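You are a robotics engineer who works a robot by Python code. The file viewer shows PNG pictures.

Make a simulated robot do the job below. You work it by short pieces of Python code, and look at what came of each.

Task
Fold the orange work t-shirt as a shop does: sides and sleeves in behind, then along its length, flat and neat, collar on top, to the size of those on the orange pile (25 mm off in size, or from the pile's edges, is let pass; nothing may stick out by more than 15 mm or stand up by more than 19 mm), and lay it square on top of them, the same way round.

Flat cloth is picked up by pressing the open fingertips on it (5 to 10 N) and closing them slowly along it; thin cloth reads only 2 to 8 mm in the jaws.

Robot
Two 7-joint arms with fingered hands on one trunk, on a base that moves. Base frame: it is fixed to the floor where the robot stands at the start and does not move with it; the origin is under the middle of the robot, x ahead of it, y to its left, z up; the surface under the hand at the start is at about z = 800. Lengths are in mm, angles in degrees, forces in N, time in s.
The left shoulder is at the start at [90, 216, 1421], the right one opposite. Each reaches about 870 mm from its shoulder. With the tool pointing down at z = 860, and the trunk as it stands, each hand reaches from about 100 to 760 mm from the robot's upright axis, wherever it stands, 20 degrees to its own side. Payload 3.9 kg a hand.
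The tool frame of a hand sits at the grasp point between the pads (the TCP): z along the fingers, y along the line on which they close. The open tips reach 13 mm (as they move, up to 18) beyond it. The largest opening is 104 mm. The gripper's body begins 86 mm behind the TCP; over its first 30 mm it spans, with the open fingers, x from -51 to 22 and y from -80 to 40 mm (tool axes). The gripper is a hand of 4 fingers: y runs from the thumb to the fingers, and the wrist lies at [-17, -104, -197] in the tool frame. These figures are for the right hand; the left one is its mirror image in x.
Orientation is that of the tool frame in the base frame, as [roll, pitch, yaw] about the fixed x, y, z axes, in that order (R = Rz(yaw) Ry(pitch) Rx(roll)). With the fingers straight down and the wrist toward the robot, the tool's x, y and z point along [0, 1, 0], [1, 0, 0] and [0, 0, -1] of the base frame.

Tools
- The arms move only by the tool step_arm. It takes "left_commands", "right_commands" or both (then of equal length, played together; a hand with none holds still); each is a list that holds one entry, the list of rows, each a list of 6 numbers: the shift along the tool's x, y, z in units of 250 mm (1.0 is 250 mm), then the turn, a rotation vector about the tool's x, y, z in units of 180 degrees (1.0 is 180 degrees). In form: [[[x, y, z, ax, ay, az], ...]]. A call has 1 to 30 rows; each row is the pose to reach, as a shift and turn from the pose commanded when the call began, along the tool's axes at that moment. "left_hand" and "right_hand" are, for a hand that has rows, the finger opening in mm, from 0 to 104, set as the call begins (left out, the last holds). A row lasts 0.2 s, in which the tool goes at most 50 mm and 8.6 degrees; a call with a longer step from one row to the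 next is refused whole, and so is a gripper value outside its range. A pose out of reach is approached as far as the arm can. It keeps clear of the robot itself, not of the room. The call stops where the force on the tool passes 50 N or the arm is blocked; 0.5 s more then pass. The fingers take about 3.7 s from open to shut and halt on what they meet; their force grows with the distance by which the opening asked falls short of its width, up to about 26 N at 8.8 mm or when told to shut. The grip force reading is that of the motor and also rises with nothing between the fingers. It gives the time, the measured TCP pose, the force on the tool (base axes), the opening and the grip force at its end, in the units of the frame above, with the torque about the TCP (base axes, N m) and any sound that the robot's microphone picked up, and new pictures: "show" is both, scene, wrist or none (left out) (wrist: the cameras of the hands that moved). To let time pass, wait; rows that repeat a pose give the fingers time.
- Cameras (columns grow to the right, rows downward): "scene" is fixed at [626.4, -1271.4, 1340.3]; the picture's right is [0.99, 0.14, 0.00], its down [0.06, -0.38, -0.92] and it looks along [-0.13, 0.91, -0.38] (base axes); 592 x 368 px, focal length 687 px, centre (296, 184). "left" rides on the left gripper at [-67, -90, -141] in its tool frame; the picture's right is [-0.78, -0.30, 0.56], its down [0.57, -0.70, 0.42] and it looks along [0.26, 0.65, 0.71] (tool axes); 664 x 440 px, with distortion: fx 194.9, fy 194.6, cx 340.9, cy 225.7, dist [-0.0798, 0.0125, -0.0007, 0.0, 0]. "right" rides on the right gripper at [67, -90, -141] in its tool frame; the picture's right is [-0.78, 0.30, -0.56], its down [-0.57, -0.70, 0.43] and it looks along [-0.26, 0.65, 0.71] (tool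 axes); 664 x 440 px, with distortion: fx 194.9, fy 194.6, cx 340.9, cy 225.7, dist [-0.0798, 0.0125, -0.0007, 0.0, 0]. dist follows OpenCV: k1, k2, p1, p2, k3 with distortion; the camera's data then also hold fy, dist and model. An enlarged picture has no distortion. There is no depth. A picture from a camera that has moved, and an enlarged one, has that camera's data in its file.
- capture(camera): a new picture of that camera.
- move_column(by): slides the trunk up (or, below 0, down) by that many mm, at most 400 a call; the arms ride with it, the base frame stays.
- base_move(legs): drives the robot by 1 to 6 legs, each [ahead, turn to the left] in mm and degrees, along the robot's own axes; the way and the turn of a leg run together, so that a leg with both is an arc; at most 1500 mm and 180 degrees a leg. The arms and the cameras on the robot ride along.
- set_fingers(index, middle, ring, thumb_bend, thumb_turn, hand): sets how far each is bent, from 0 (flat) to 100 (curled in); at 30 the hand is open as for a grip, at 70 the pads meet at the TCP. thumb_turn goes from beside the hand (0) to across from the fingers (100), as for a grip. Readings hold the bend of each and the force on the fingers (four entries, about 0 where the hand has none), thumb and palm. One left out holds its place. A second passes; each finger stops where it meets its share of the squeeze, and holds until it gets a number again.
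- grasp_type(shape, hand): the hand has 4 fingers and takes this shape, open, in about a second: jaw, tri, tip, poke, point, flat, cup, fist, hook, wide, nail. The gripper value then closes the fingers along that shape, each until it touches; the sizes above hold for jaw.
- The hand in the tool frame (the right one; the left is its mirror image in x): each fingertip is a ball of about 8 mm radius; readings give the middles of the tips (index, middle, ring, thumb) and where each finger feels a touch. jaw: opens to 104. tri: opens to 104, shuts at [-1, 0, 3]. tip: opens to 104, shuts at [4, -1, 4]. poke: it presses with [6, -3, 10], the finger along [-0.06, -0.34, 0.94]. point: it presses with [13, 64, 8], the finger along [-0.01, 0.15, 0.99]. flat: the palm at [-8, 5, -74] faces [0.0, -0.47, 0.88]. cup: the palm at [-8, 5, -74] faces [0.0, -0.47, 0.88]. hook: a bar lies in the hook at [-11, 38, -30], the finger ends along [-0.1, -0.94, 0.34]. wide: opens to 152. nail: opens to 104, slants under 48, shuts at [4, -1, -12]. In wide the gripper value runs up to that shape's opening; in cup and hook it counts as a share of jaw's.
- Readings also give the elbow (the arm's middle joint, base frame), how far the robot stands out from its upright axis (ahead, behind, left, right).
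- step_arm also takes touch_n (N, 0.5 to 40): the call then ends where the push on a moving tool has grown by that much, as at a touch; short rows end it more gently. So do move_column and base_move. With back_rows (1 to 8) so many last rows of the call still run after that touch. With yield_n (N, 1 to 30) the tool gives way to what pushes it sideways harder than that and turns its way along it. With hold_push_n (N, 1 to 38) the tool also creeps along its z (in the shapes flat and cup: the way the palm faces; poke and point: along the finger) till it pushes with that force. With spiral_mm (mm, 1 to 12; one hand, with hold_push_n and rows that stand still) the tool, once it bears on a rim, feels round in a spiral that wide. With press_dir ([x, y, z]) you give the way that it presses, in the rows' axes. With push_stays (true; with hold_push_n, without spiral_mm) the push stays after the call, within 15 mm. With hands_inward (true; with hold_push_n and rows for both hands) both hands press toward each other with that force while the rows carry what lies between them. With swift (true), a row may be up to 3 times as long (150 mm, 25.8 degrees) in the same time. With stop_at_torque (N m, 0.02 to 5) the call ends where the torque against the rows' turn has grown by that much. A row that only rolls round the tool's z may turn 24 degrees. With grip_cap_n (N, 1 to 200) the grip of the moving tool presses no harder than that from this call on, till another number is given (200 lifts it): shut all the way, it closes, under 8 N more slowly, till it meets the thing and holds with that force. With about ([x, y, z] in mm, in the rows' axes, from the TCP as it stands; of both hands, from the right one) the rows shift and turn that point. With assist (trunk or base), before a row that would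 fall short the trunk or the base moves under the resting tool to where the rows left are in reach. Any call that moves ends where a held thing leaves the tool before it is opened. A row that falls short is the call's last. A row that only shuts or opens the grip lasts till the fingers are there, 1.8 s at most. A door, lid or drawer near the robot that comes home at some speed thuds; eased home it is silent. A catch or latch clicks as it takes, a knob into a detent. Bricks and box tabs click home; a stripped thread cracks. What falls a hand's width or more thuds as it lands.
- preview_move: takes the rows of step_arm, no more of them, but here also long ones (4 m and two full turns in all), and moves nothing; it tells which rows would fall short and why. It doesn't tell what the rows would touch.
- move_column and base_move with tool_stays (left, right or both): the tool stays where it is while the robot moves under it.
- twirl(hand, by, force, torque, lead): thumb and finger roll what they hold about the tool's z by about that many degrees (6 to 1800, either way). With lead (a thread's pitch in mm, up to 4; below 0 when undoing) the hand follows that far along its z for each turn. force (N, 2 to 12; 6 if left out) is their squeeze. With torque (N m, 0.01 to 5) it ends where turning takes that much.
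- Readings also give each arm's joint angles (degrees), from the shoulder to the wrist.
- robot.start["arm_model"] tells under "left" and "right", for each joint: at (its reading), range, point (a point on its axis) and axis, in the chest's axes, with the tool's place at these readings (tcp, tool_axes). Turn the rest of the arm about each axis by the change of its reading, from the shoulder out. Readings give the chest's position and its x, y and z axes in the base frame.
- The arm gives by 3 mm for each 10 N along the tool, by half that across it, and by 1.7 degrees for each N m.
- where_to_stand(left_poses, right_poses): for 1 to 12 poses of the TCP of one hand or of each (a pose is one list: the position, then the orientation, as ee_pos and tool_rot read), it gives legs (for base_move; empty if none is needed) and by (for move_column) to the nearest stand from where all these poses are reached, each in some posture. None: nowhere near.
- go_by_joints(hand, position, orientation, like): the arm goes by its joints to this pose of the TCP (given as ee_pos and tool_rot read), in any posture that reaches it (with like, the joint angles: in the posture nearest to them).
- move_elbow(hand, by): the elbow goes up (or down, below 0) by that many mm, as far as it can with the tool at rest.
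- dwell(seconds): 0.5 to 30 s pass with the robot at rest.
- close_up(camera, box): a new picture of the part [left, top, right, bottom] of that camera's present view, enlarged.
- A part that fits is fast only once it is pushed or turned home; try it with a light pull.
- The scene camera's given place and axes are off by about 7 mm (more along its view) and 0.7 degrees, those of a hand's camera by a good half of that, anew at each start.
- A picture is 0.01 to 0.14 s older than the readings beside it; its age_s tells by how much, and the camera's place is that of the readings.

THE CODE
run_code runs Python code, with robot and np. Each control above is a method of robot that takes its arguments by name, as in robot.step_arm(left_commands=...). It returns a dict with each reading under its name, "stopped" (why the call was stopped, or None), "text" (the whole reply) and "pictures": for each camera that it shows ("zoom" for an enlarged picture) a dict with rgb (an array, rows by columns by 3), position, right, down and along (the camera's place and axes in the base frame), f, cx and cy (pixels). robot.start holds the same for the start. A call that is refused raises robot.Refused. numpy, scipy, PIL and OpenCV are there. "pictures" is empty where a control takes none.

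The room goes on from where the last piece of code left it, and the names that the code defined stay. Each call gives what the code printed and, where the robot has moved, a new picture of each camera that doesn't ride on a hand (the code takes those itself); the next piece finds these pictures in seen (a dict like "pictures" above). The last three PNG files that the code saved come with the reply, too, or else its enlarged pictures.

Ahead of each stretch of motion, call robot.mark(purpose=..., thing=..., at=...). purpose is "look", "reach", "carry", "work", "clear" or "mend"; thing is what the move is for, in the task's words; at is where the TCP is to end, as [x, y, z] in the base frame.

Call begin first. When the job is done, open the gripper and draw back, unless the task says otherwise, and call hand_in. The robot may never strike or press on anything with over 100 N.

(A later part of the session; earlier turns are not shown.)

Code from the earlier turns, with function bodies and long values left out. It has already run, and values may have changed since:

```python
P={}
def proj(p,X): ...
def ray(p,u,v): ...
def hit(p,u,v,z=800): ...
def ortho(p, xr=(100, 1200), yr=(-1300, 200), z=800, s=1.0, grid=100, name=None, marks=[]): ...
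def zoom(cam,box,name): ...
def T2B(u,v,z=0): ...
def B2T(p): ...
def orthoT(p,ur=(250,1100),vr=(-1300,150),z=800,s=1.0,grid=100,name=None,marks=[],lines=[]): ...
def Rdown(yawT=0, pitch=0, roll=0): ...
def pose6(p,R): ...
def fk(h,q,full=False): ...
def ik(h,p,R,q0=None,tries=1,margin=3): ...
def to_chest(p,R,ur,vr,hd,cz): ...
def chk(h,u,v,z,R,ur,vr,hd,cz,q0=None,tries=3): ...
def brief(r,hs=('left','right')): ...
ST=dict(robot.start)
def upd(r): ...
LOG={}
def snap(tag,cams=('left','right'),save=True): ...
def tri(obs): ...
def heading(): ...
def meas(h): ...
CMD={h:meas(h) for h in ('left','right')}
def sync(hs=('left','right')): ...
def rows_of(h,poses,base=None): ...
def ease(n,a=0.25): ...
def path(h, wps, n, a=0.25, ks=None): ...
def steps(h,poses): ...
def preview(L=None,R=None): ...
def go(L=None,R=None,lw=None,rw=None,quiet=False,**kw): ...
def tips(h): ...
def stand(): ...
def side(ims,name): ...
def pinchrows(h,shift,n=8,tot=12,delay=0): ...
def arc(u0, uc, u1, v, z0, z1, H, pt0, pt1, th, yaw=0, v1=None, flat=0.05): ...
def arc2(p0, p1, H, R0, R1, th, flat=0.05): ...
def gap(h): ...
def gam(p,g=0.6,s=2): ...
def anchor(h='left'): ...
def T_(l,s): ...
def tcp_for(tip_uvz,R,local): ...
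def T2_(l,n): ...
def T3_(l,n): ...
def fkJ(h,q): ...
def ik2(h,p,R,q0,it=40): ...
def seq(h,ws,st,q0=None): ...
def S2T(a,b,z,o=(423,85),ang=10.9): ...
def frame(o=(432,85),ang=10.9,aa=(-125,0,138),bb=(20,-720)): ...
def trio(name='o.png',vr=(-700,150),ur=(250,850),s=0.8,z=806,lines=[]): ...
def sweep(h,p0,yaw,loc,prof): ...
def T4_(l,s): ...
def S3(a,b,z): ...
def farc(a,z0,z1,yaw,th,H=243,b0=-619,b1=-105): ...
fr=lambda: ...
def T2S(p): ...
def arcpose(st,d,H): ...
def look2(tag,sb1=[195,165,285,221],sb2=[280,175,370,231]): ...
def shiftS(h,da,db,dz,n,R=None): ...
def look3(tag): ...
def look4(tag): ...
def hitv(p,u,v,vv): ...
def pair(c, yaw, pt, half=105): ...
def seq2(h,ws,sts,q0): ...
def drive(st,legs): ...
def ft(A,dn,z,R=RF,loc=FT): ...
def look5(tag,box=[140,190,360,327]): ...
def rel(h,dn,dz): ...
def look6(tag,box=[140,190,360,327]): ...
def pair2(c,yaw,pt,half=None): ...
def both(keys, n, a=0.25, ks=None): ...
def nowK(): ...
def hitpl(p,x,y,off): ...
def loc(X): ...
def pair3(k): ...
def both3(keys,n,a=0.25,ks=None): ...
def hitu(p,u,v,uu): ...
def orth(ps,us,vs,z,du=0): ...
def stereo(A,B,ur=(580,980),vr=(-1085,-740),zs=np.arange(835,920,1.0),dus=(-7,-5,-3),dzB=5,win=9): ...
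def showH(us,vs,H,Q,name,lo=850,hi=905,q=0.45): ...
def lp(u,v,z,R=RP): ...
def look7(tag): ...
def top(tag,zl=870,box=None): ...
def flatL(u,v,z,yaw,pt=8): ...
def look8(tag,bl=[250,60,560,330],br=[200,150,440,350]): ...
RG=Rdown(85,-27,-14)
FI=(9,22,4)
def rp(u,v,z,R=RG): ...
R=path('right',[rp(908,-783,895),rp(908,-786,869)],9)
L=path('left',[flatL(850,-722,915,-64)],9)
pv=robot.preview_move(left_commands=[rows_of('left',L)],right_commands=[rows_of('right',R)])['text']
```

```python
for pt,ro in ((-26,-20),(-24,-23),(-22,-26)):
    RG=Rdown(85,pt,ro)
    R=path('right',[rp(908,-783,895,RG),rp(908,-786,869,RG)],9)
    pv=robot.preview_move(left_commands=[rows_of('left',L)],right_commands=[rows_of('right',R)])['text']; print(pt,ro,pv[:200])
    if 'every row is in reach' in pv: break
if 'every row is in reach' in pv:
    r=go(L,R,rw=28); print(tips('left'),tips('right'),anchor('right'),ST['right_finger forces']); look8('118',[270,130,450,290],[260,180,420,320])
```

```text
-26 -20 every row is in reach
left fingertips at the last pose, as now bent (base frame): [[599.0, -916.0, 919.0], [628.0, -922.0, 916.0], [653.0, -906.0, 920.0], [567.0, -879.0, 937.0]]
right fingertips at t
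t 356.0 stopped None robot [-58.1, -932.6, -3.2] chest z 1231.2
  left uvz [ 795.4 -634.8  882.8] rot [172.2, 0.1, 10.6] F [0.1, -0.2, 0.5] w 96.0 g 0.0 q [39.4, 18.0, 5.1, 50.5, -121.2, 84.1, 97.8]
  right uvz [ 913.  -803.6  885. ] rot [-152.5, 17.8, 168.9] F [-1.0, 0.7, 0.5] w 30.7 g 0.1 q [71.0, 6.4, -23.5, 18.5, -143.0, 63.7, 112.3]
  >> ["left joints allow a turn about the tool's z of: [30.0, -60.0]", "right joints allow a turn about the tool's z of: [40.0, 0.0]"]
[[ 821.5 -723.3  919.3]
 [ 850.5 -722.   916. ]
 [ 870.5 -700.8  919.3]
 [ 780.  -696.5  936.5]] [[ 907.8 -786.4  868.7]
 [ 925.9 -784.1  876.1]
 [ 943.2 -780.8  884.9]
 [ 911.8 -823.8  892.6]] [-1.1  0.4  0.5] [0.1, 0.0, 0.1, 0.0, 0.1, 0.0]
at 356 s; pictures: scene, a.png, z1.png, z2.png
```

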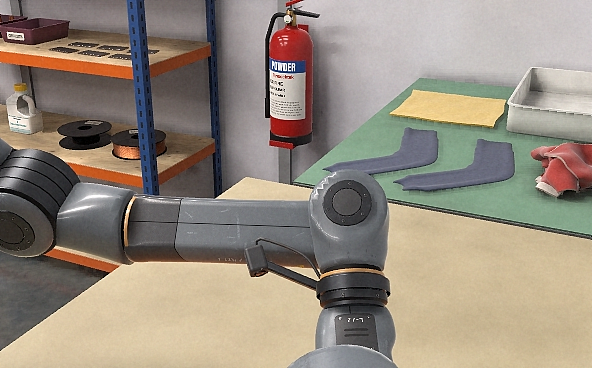

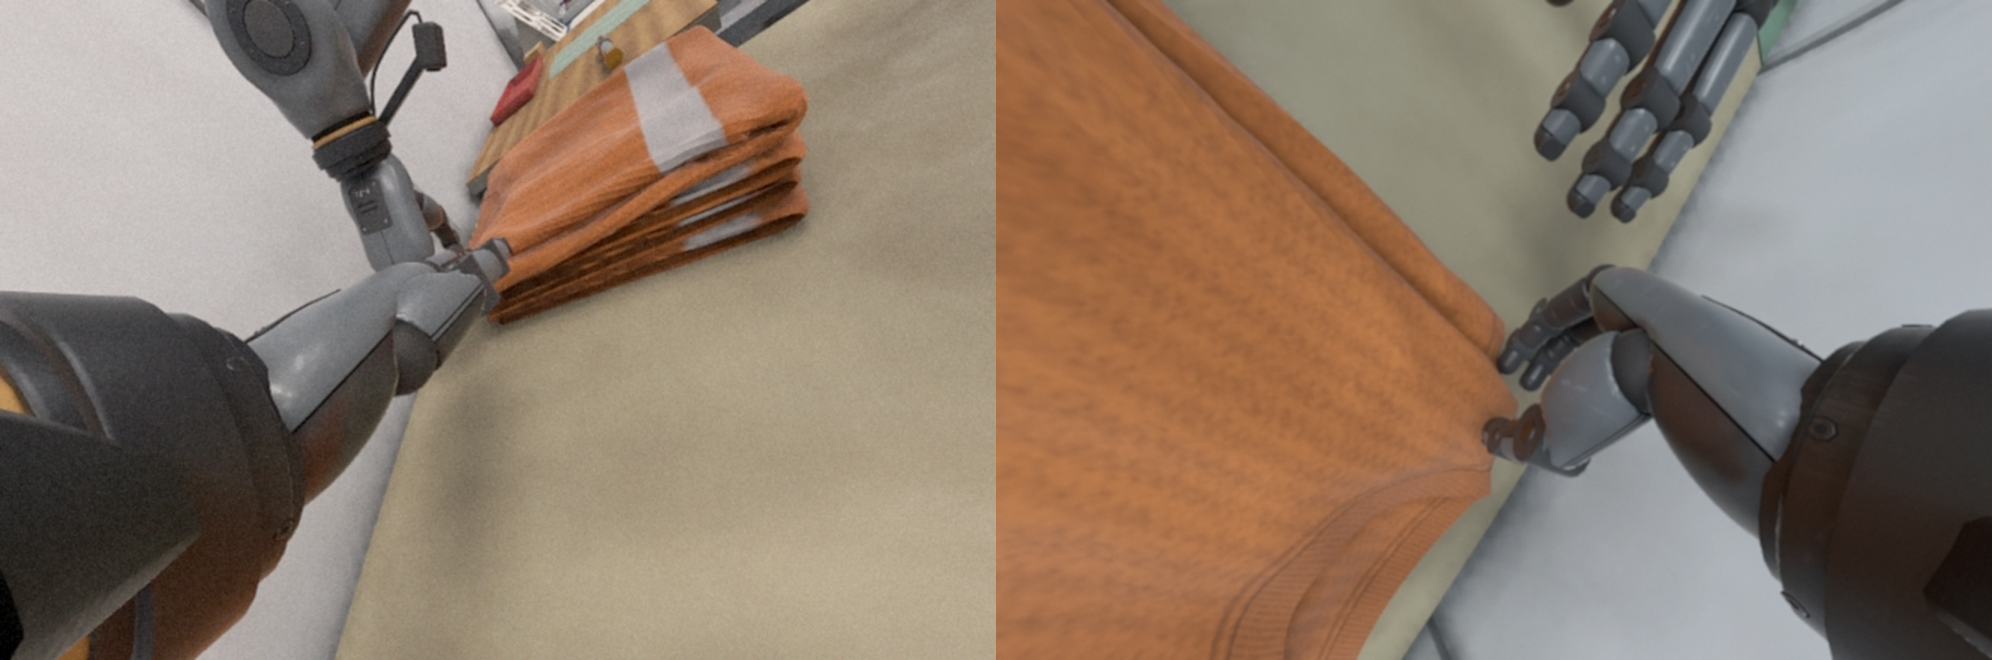

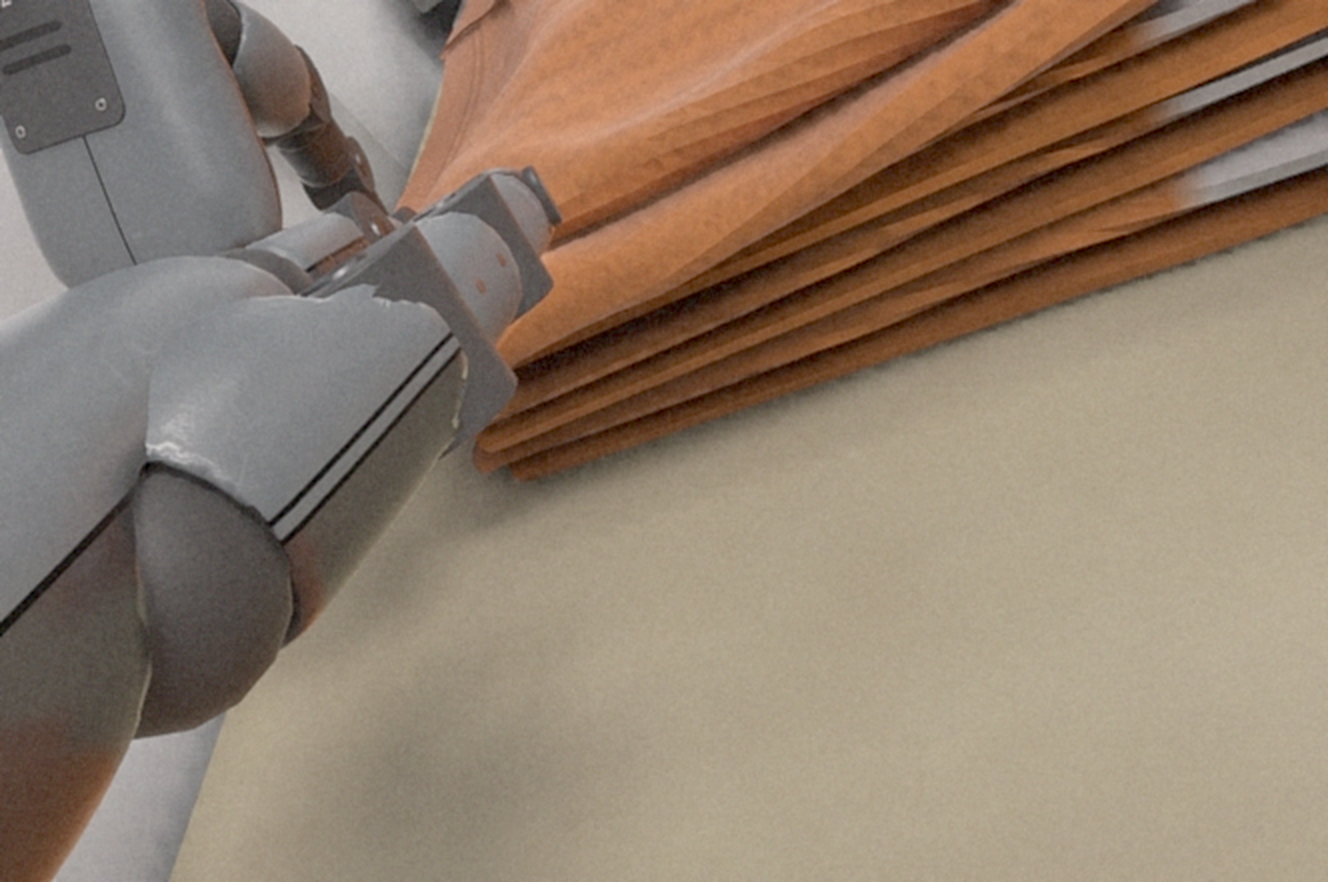

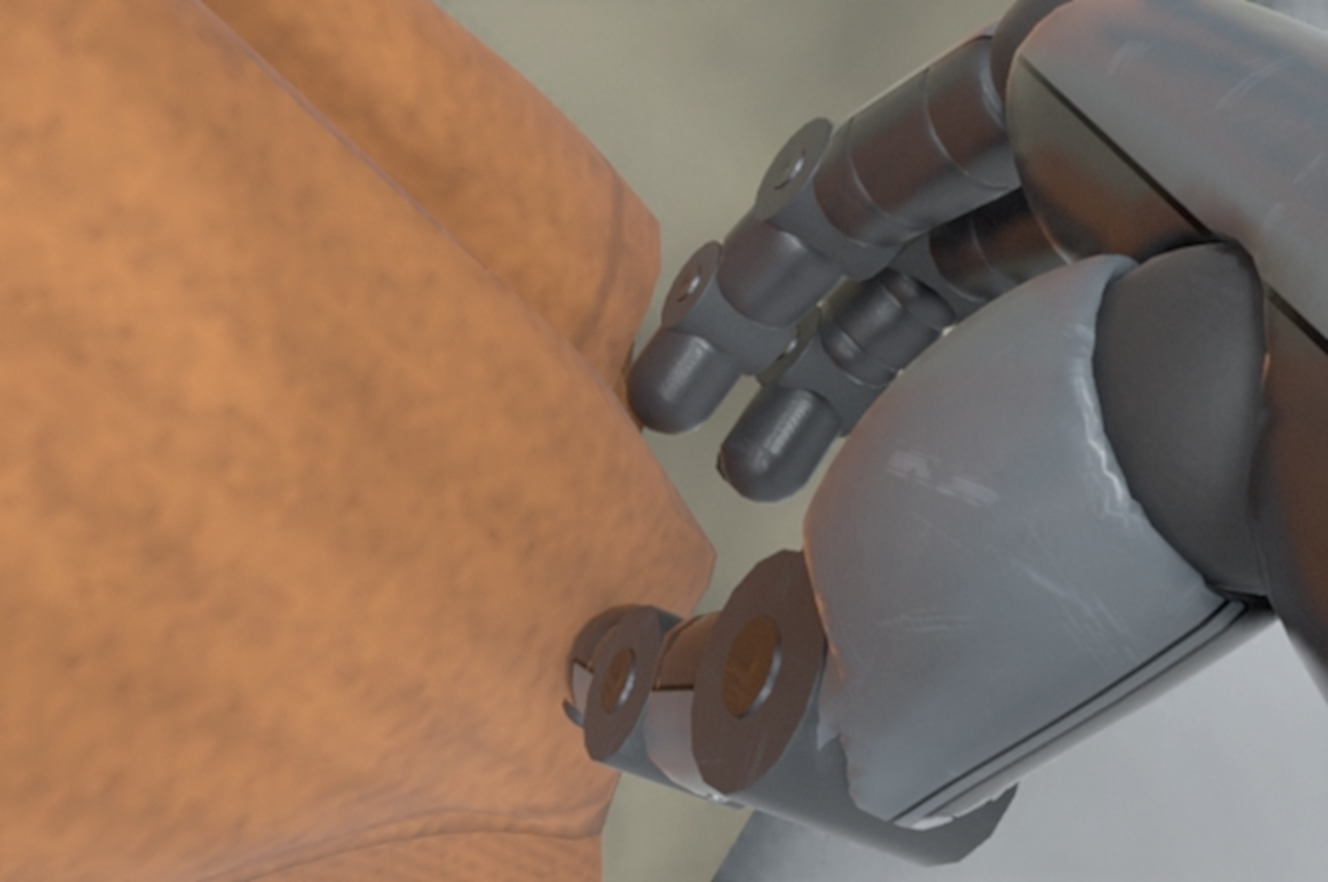

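```python
def mv(h,du,dv,dz,R=None):
    p,R0=CMD[h]; return (tuple(B2T(p)+[du,dv,dz]),R0 if R is None else R)
R=path('right',[mv('right',-1,-5,-4),mv('right',-1,-6,-8)],7,a=0.15)
r=go(None,R+[R[-1]]*3,rw=0,grip_cap_n=12)
print(tips('right'),gap('right'),anchor('right'),ST['right_finger forces']); look8('119',[270,130,450,290],[260,180,420,320])
```

```text
t 358.5 stopped None robot [-58.1, -932.6, -3.2] chest z 1231.2
  right uvz [ 912.7 -809.8  877.3] rot [-152.6, 17.8, 168.8] F [-0.8, 0.8, 1.2] w 0.0 g 9.6 q [69.2, 7.3, -24.1, 20.5, -142.8, 63.7, 112.3]
  >> ["right joints allow a turn about the tool's z of: [40.0, 0.0]"]
[[ 907.9 -808.4  869.3]
 [ 924.5 -810.3  875.6]
 [ 939.9 -807.4  885.8]
 [ 914.  -820.7  878.8]] [16.7, 15.1, 30.0] [-1.   0.6  1.2] [0.1, 0.0, 0.1, 0.1, 0.0, 0.0]
at 358 s; pictures: scene, a.png, z1.png, z2.png
```

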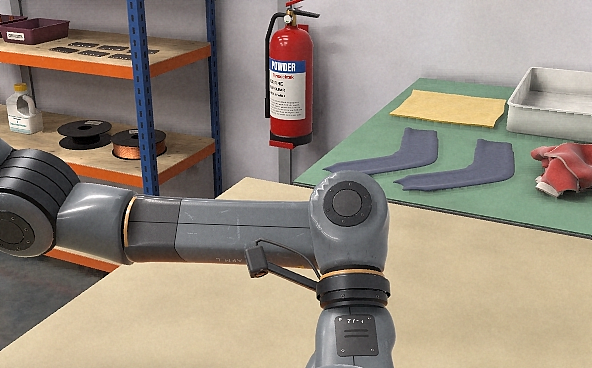

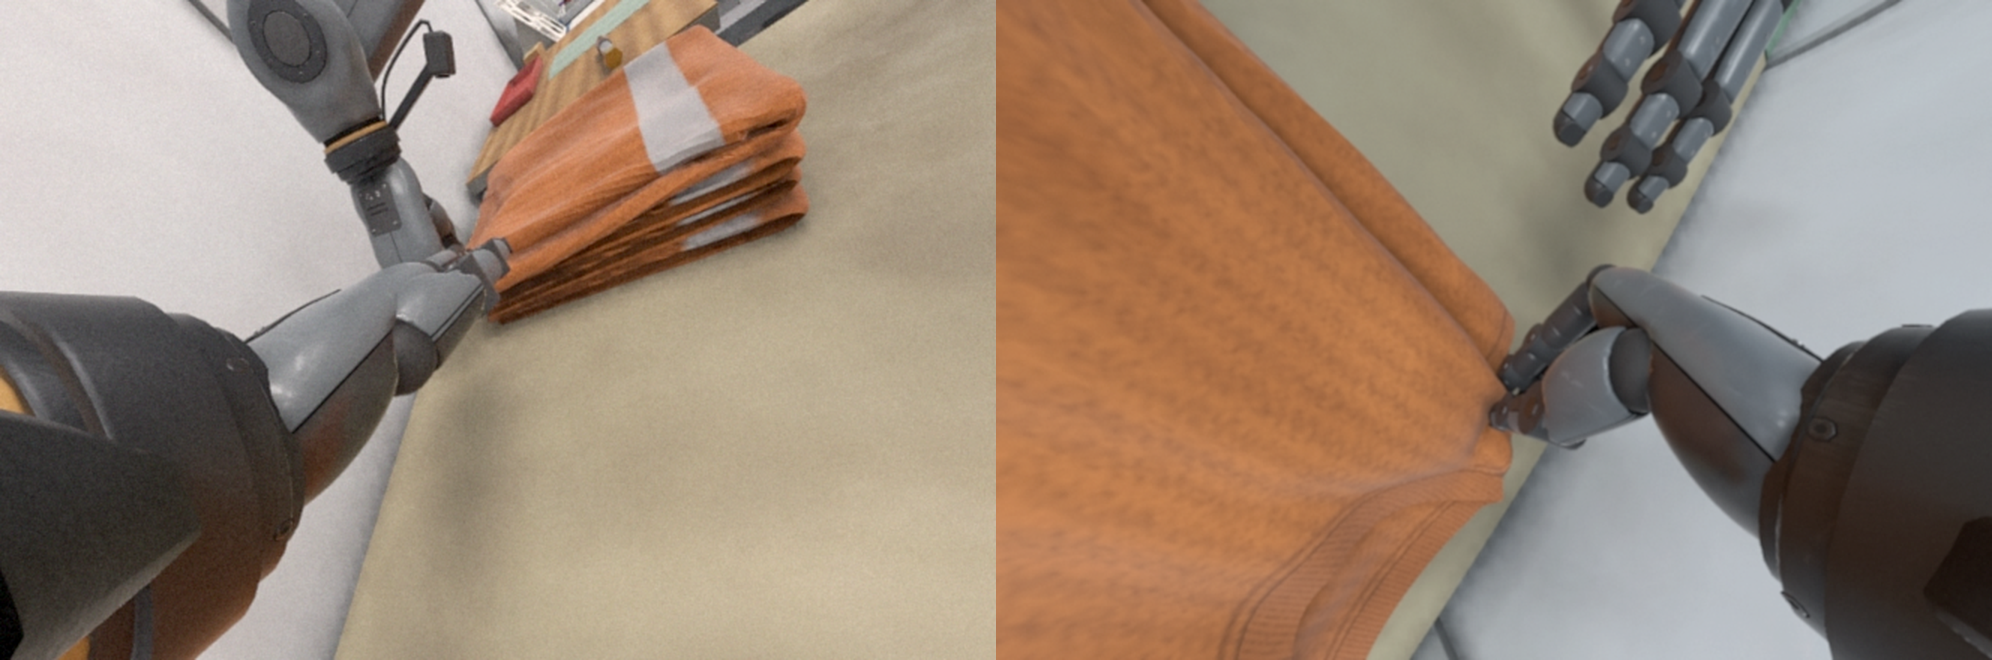

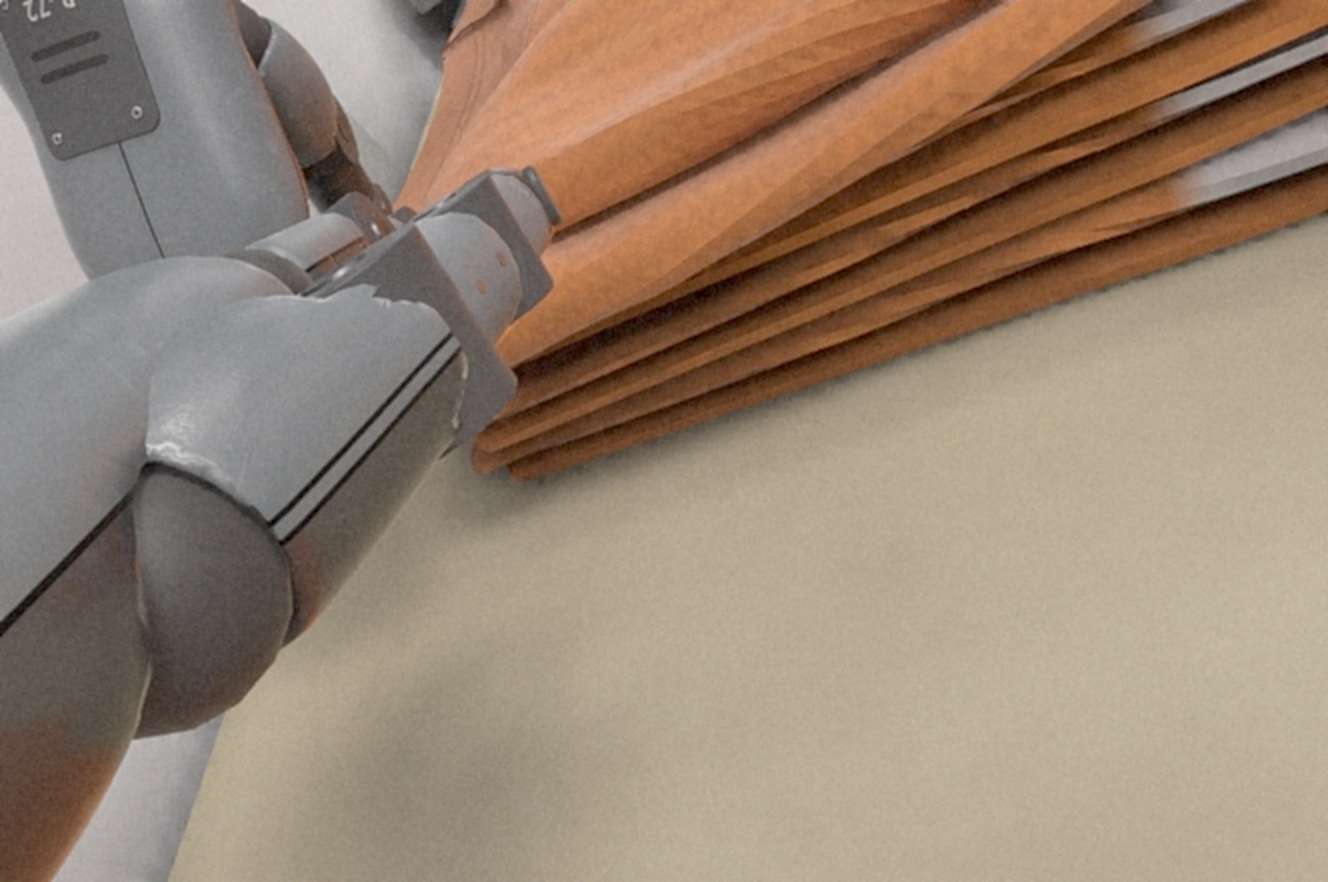

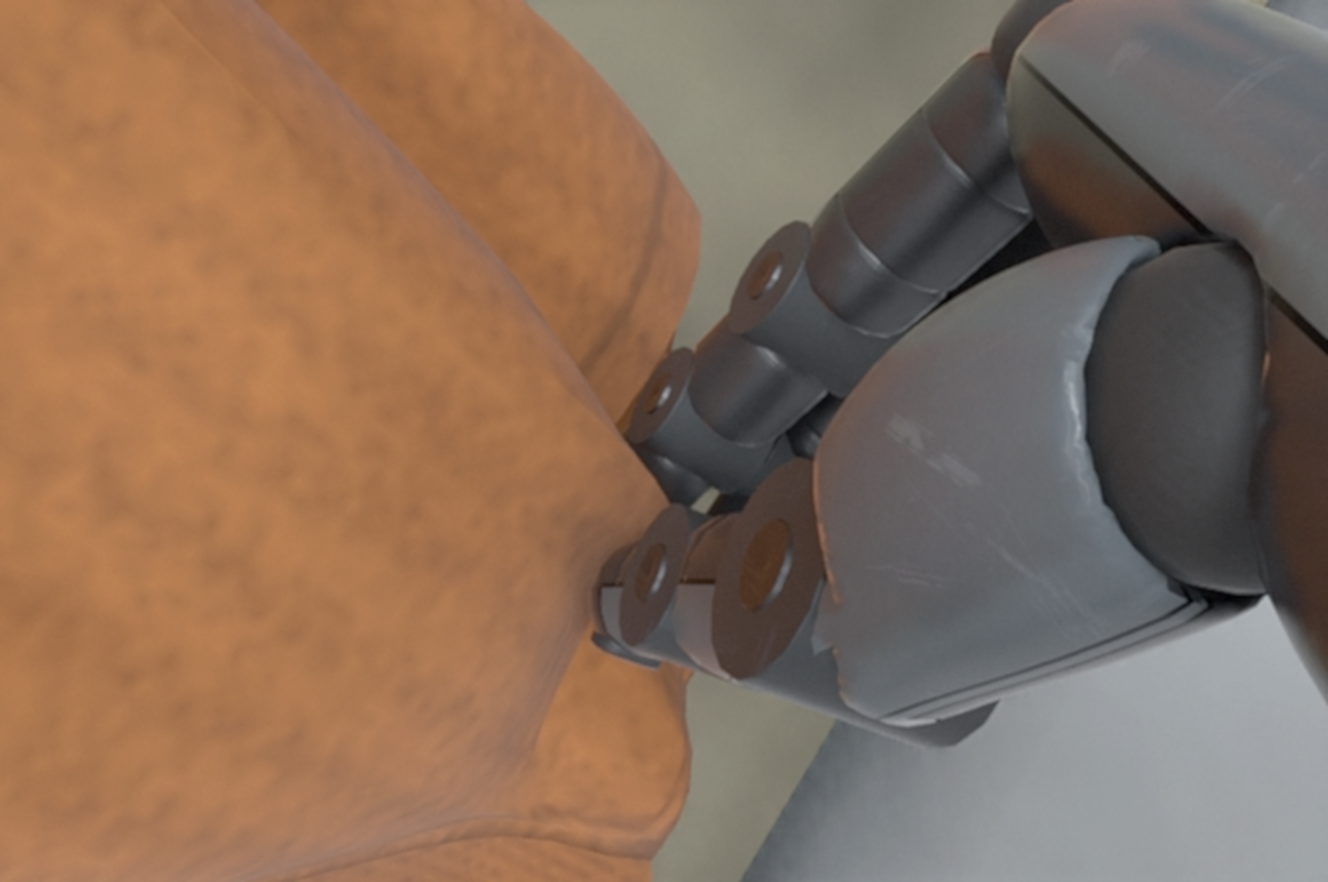

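```python
import inspect
look8('c0')
print(tips('left'),tips('right'),gap('right'))
print(ST['left_wrist_force'],ST['right_wrist_force'])
print(B2T(P['left']['position']).round(),B2T(P['right']['position']).round())
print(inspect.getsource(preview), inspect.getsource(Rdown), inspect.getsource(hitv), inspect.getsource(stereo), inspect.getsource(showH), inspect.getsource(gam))
```

```text
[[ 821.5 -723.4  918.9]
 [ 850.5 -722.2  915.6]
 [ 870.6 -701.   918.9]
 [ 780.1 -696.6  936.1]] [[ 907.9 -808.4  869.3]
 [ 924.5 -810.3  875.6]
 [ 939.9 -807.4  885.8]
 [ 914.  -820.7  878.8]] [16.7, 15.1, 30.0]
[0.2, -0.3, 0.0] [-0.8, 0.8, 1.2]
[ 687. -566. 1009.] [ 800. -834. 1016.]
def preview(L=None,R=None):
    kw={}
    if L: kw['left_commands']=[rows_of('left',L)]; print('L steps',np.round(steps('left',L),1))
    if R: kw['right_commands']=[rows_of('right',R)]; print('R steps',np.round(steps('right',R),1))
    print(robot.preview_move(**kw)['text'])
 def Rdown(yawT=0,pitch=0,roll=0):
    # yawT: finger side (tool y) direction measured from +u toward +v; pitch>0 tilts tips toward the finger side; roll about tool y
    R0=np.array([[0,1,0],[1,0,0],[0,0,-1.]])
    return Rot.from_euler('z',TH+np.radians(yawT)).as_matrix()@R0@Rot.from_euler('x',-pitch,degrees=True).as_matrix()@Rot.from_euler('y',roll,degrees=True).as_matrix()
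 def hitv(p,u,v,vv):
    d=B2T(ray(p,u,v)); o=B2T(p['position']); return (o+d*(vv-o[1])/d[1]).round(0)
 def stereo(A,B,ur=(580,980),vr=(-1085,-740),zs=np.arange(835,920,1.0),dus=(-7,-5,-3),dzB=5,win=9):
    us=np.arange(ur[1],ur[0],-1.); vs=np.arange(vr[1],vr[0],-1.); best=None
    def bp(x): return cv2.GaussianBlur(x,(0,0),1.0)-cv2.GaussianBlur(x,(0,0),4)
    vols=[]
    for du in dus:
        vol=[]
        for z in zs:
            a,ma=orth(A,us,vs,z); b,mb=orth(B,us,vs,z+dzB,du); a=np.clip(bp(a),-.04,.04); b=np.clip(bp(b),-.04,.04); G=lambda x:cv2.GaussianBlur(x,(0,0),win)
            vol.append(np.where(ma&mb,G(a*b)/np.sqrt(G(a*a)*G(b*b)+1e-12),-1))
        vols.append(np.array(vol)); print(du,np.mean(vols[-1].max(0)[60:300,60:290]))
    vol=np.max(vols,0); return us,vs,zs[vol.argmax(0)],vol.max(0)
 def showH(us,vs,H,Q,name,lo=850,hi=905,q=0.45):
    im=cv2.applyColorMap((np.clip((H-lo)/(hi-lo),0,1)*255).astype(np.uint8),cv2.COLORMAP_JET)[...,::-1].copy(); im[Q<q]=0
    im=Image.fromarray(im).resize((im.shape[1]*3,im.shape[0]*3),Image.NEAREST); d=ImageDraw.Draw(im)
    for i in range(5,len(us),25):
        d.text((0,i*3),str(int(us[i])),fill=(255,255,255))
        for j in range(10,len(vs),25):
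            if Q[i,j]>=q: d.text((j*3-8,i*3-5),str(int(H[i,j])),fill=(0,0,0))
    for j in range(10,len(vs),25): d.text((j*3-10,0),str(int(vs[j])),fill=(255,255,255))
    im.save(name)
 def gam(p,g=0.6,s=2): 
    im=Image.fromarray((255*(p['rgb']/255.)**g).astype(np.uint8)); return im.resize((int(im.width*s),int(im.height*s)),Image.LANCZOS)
at 358 s; pictures: a.png, z1.png, z2.png
```

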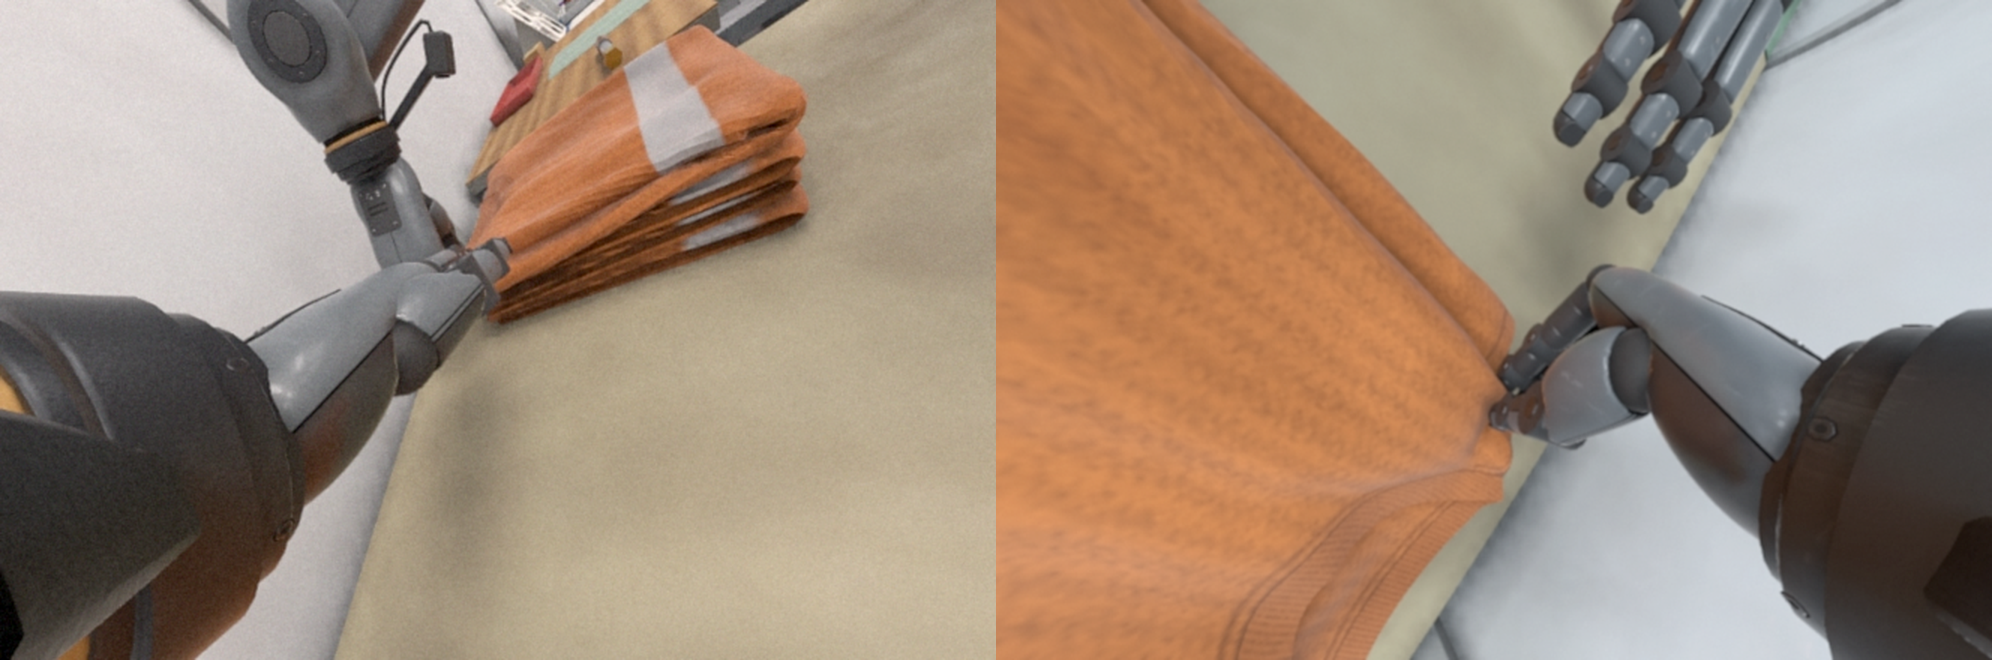

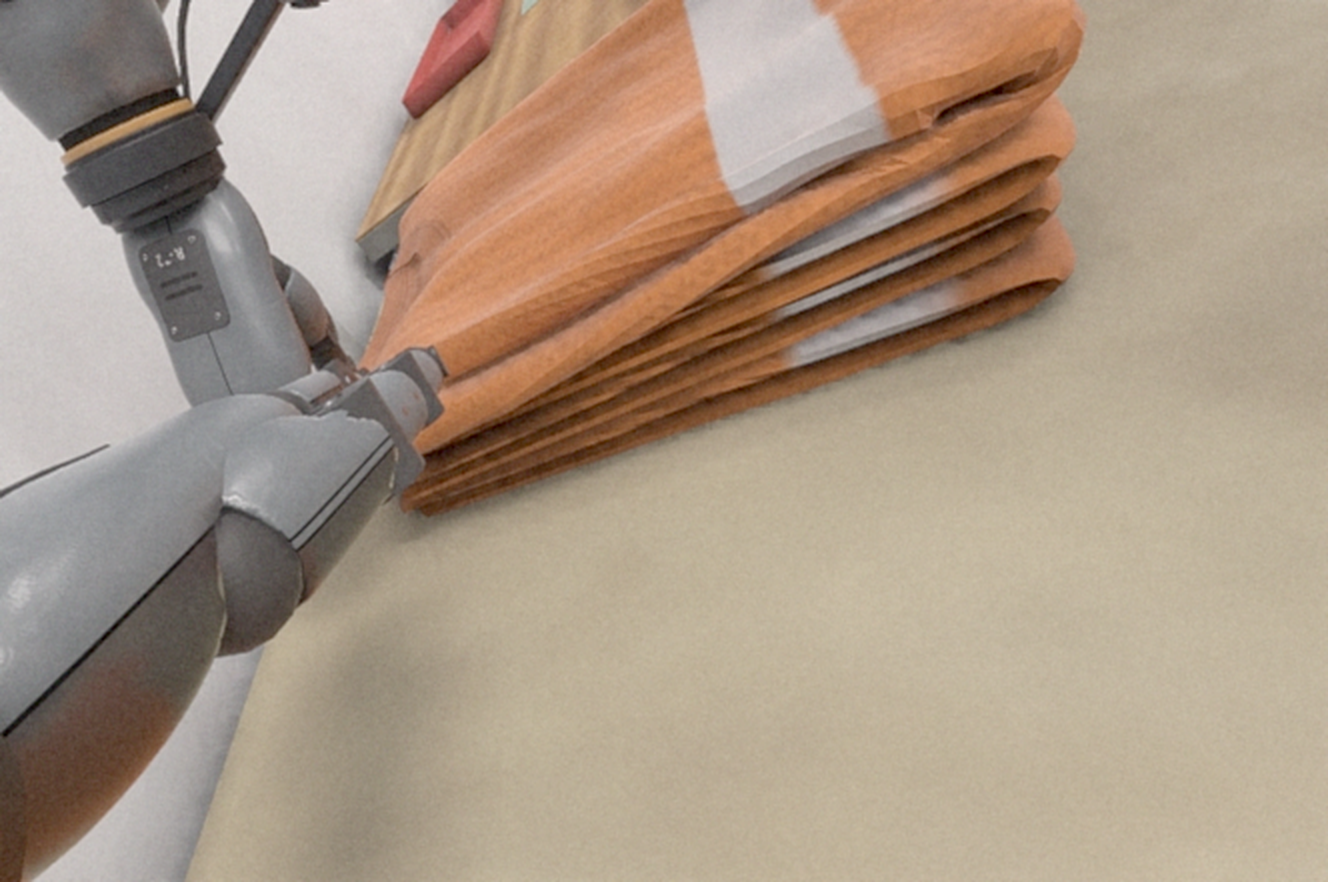

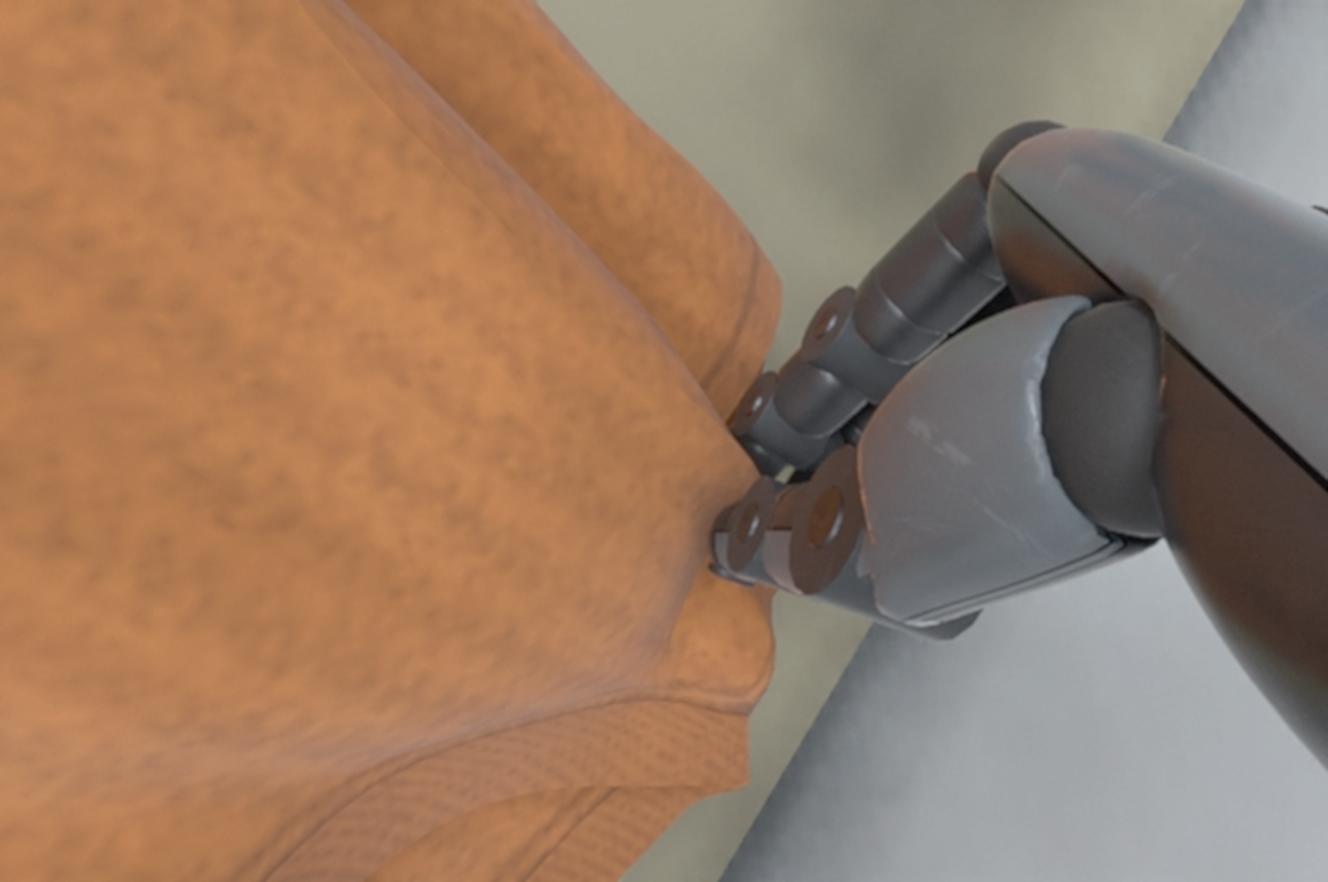

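```python
robot.mark(purpose='mend',thing='orange work t-shirt: lift shoulder corner off the hem flap',at=[float(x) for x in T2B(910,-812,922)])
Rr=path('right',[mv('right',-3,-2,45)],7)
preview(None,Rr)
r=go(None,Rr)
print(gap('right'),tips('right'))
look8('c1')
```

```text
R steps [8.6 0. ]
every row is in reach
right fingertips at the last pose, as now bent (base frame): [[657.0, -1021.0, 913.0], [672.0, -1028.0, 921.0], [688.0, -1030.0, 931.0], [659.0, -1036.0, 924.0]]
t 360.2 stopped None robot [-58.1, -932.6, -3.2] chest z 1230.8
  right uvz [ 909.7 -811.7  921.9] rot [-152.6, 17.7, 168.9] F [-1.1, 0.9, 0.1] w 0.0 g 11.8 q [69.6, 13.3, -34.3, 31.2, -133.2, 70.0, 117.7]
  >> ["right joints allow a turn about the tool's z of: [40.0, -10.0]"]
[15.6, 15.1, 30.0] [[ 904.5 -811.2  914.8]
 [ 921.4 -812.1  920.2]
 [ 936.9 -809.2  930.4]
 [ 911.  -822.5  923.4]]
at 360 s; pictures: scene, a.png, z1.png, z2.png
```

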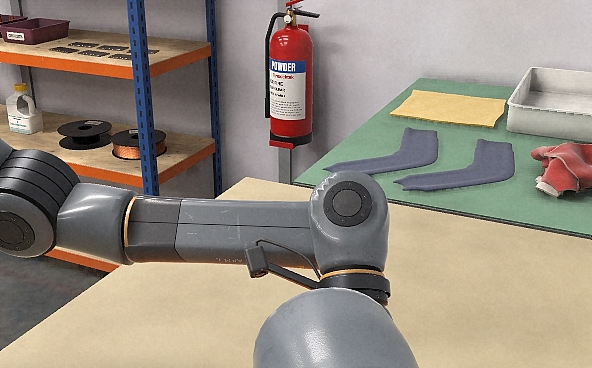

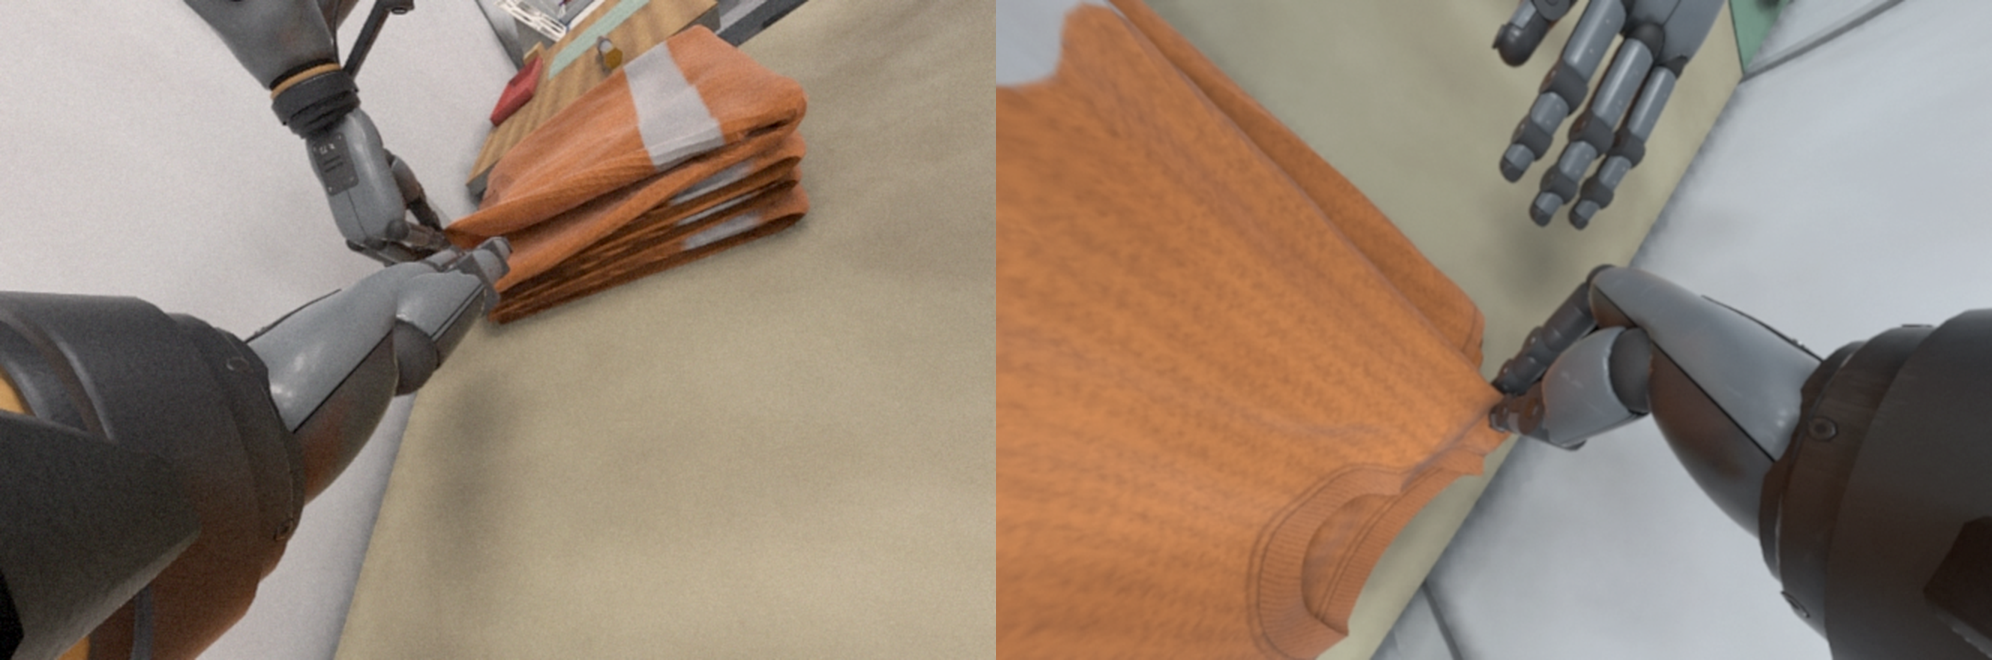

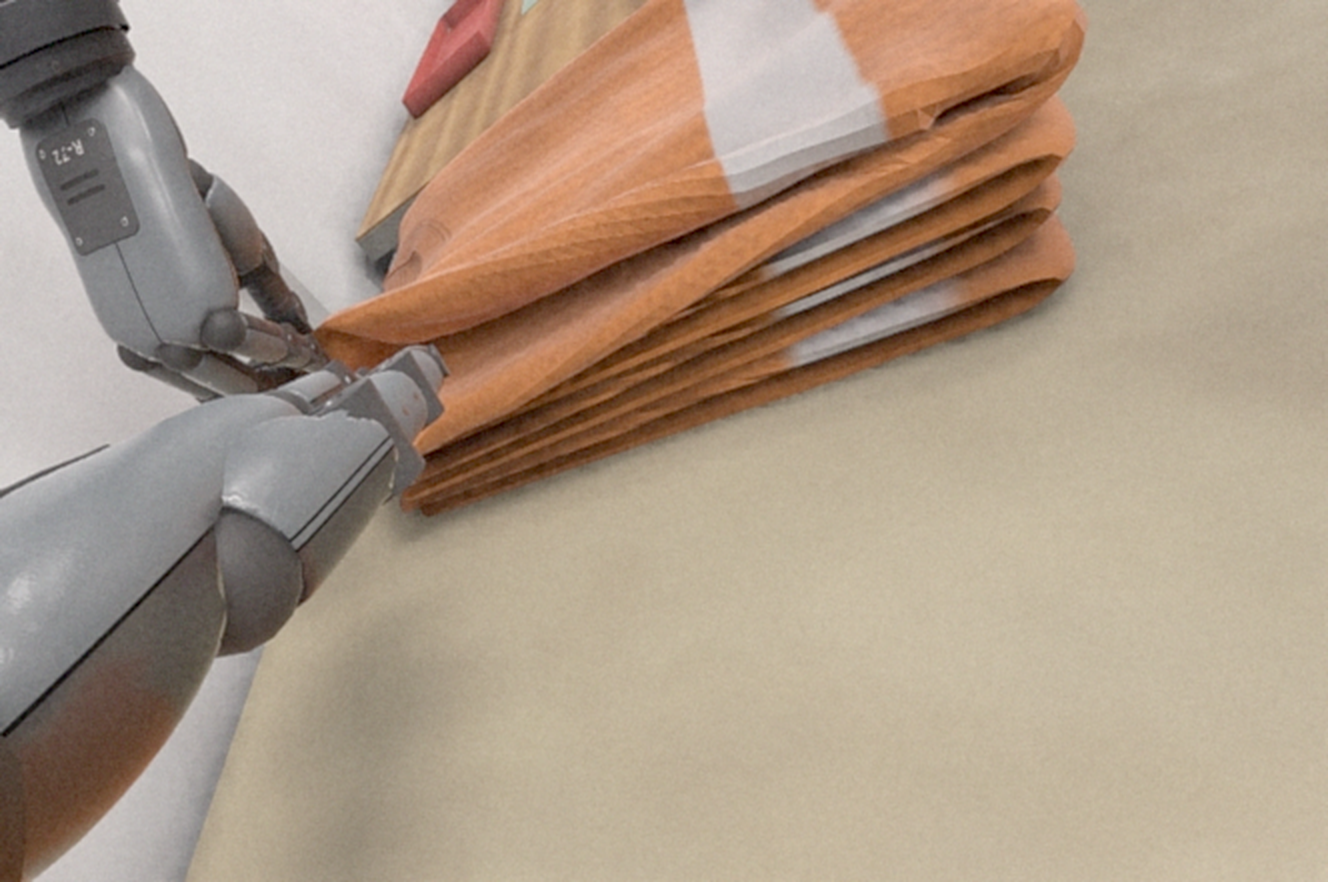

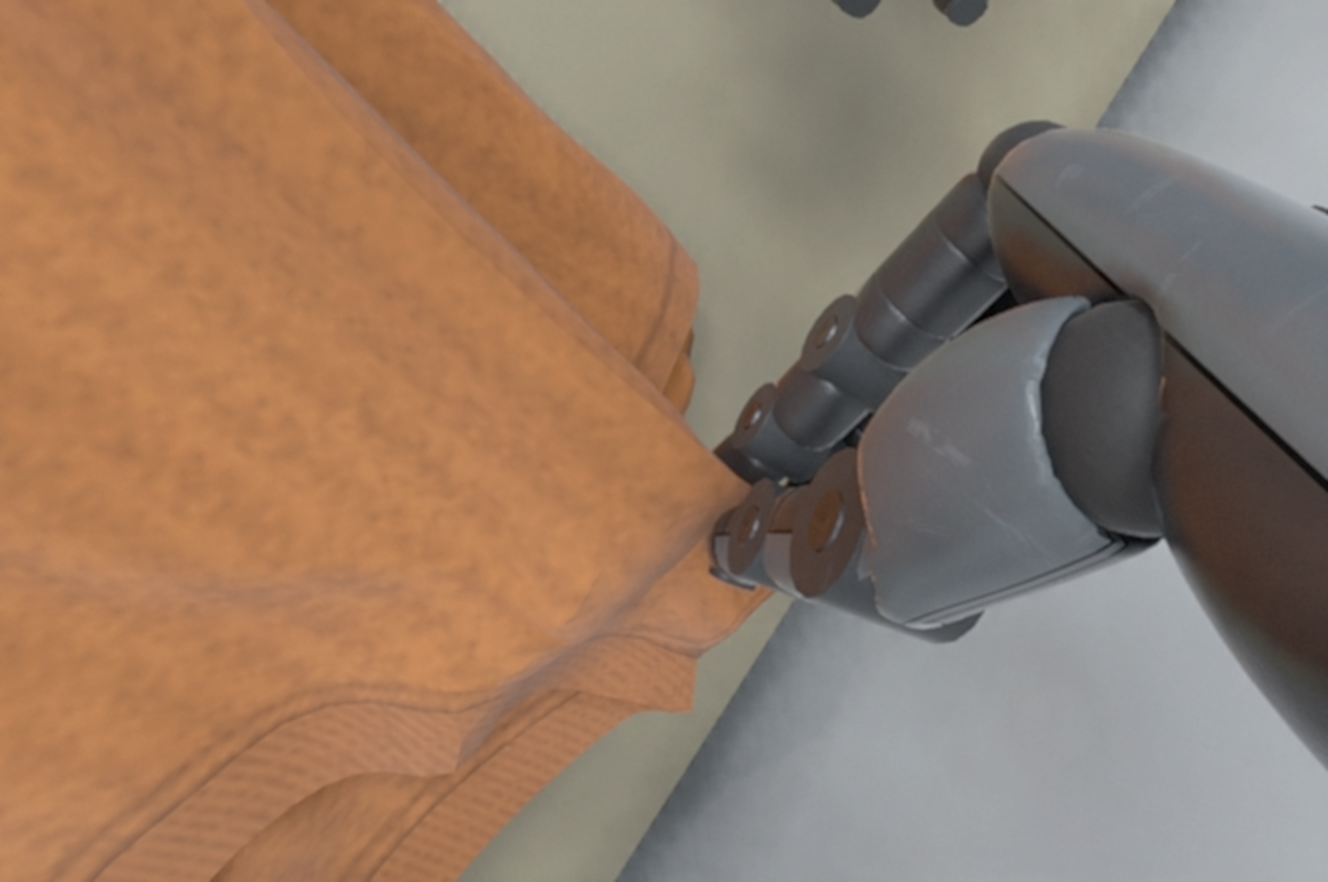

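```python
robot.mark(purpose='mend',thing='orange work t-shirt: tuck the hem edge in',at=[float(x) for x in T2B(*flatL(852,-785,872,-64)[0])])
Lp=path('left',[flatL(851,-765,900,-64),flatL(852,-783,884,-64),flatL(852,-785,872,-64)],10)
preview(Lp,None)
r=go(Lp,None)
print(tips('left'),ST['left_finger forces'],ST.get('left_touch'))
look8('c2',br=[200,60,480,300])
```

```text
L steps [11.7  0. ]
every row is in reach
left fingertips at the last pose, as now bent (base frame): [[584.0, -977.0, 876.0], [613.0, -983.0, 873.0], [638.0, -968.0, 877.0], [552.0, -940.0, 894.0]]
t 362.8 stopped None robot [-58.1, -932.6, -3.2] chest z 1230.8
  left uvz [ 797.4 -697.3  839.8] rot [172.2, 0.1, 10.5] F [0.3, -0.3, 0.2] w 96.0 g 0.1 q [37.4, 12.5, 0.8, 49.8, -122.8, 76.9, 98.7]
  >> ["left joints allow a turn about the tool's z of: [30.0, -60.0]"]
[[ 823.3 -785.8  876.3]
 [ 852.3 -784.6  873. ]
 [ 872.4 -763.5  876.3]
 [ 781.9 -759.   893.5]] [0.0, 0.1, 0.1, 0.0, 0.0, 0.0] [[-13.1, 26.0, 12.0], None, None, None]
at 363 s; pictures: scene, a.png, z1.png, z2.png
```

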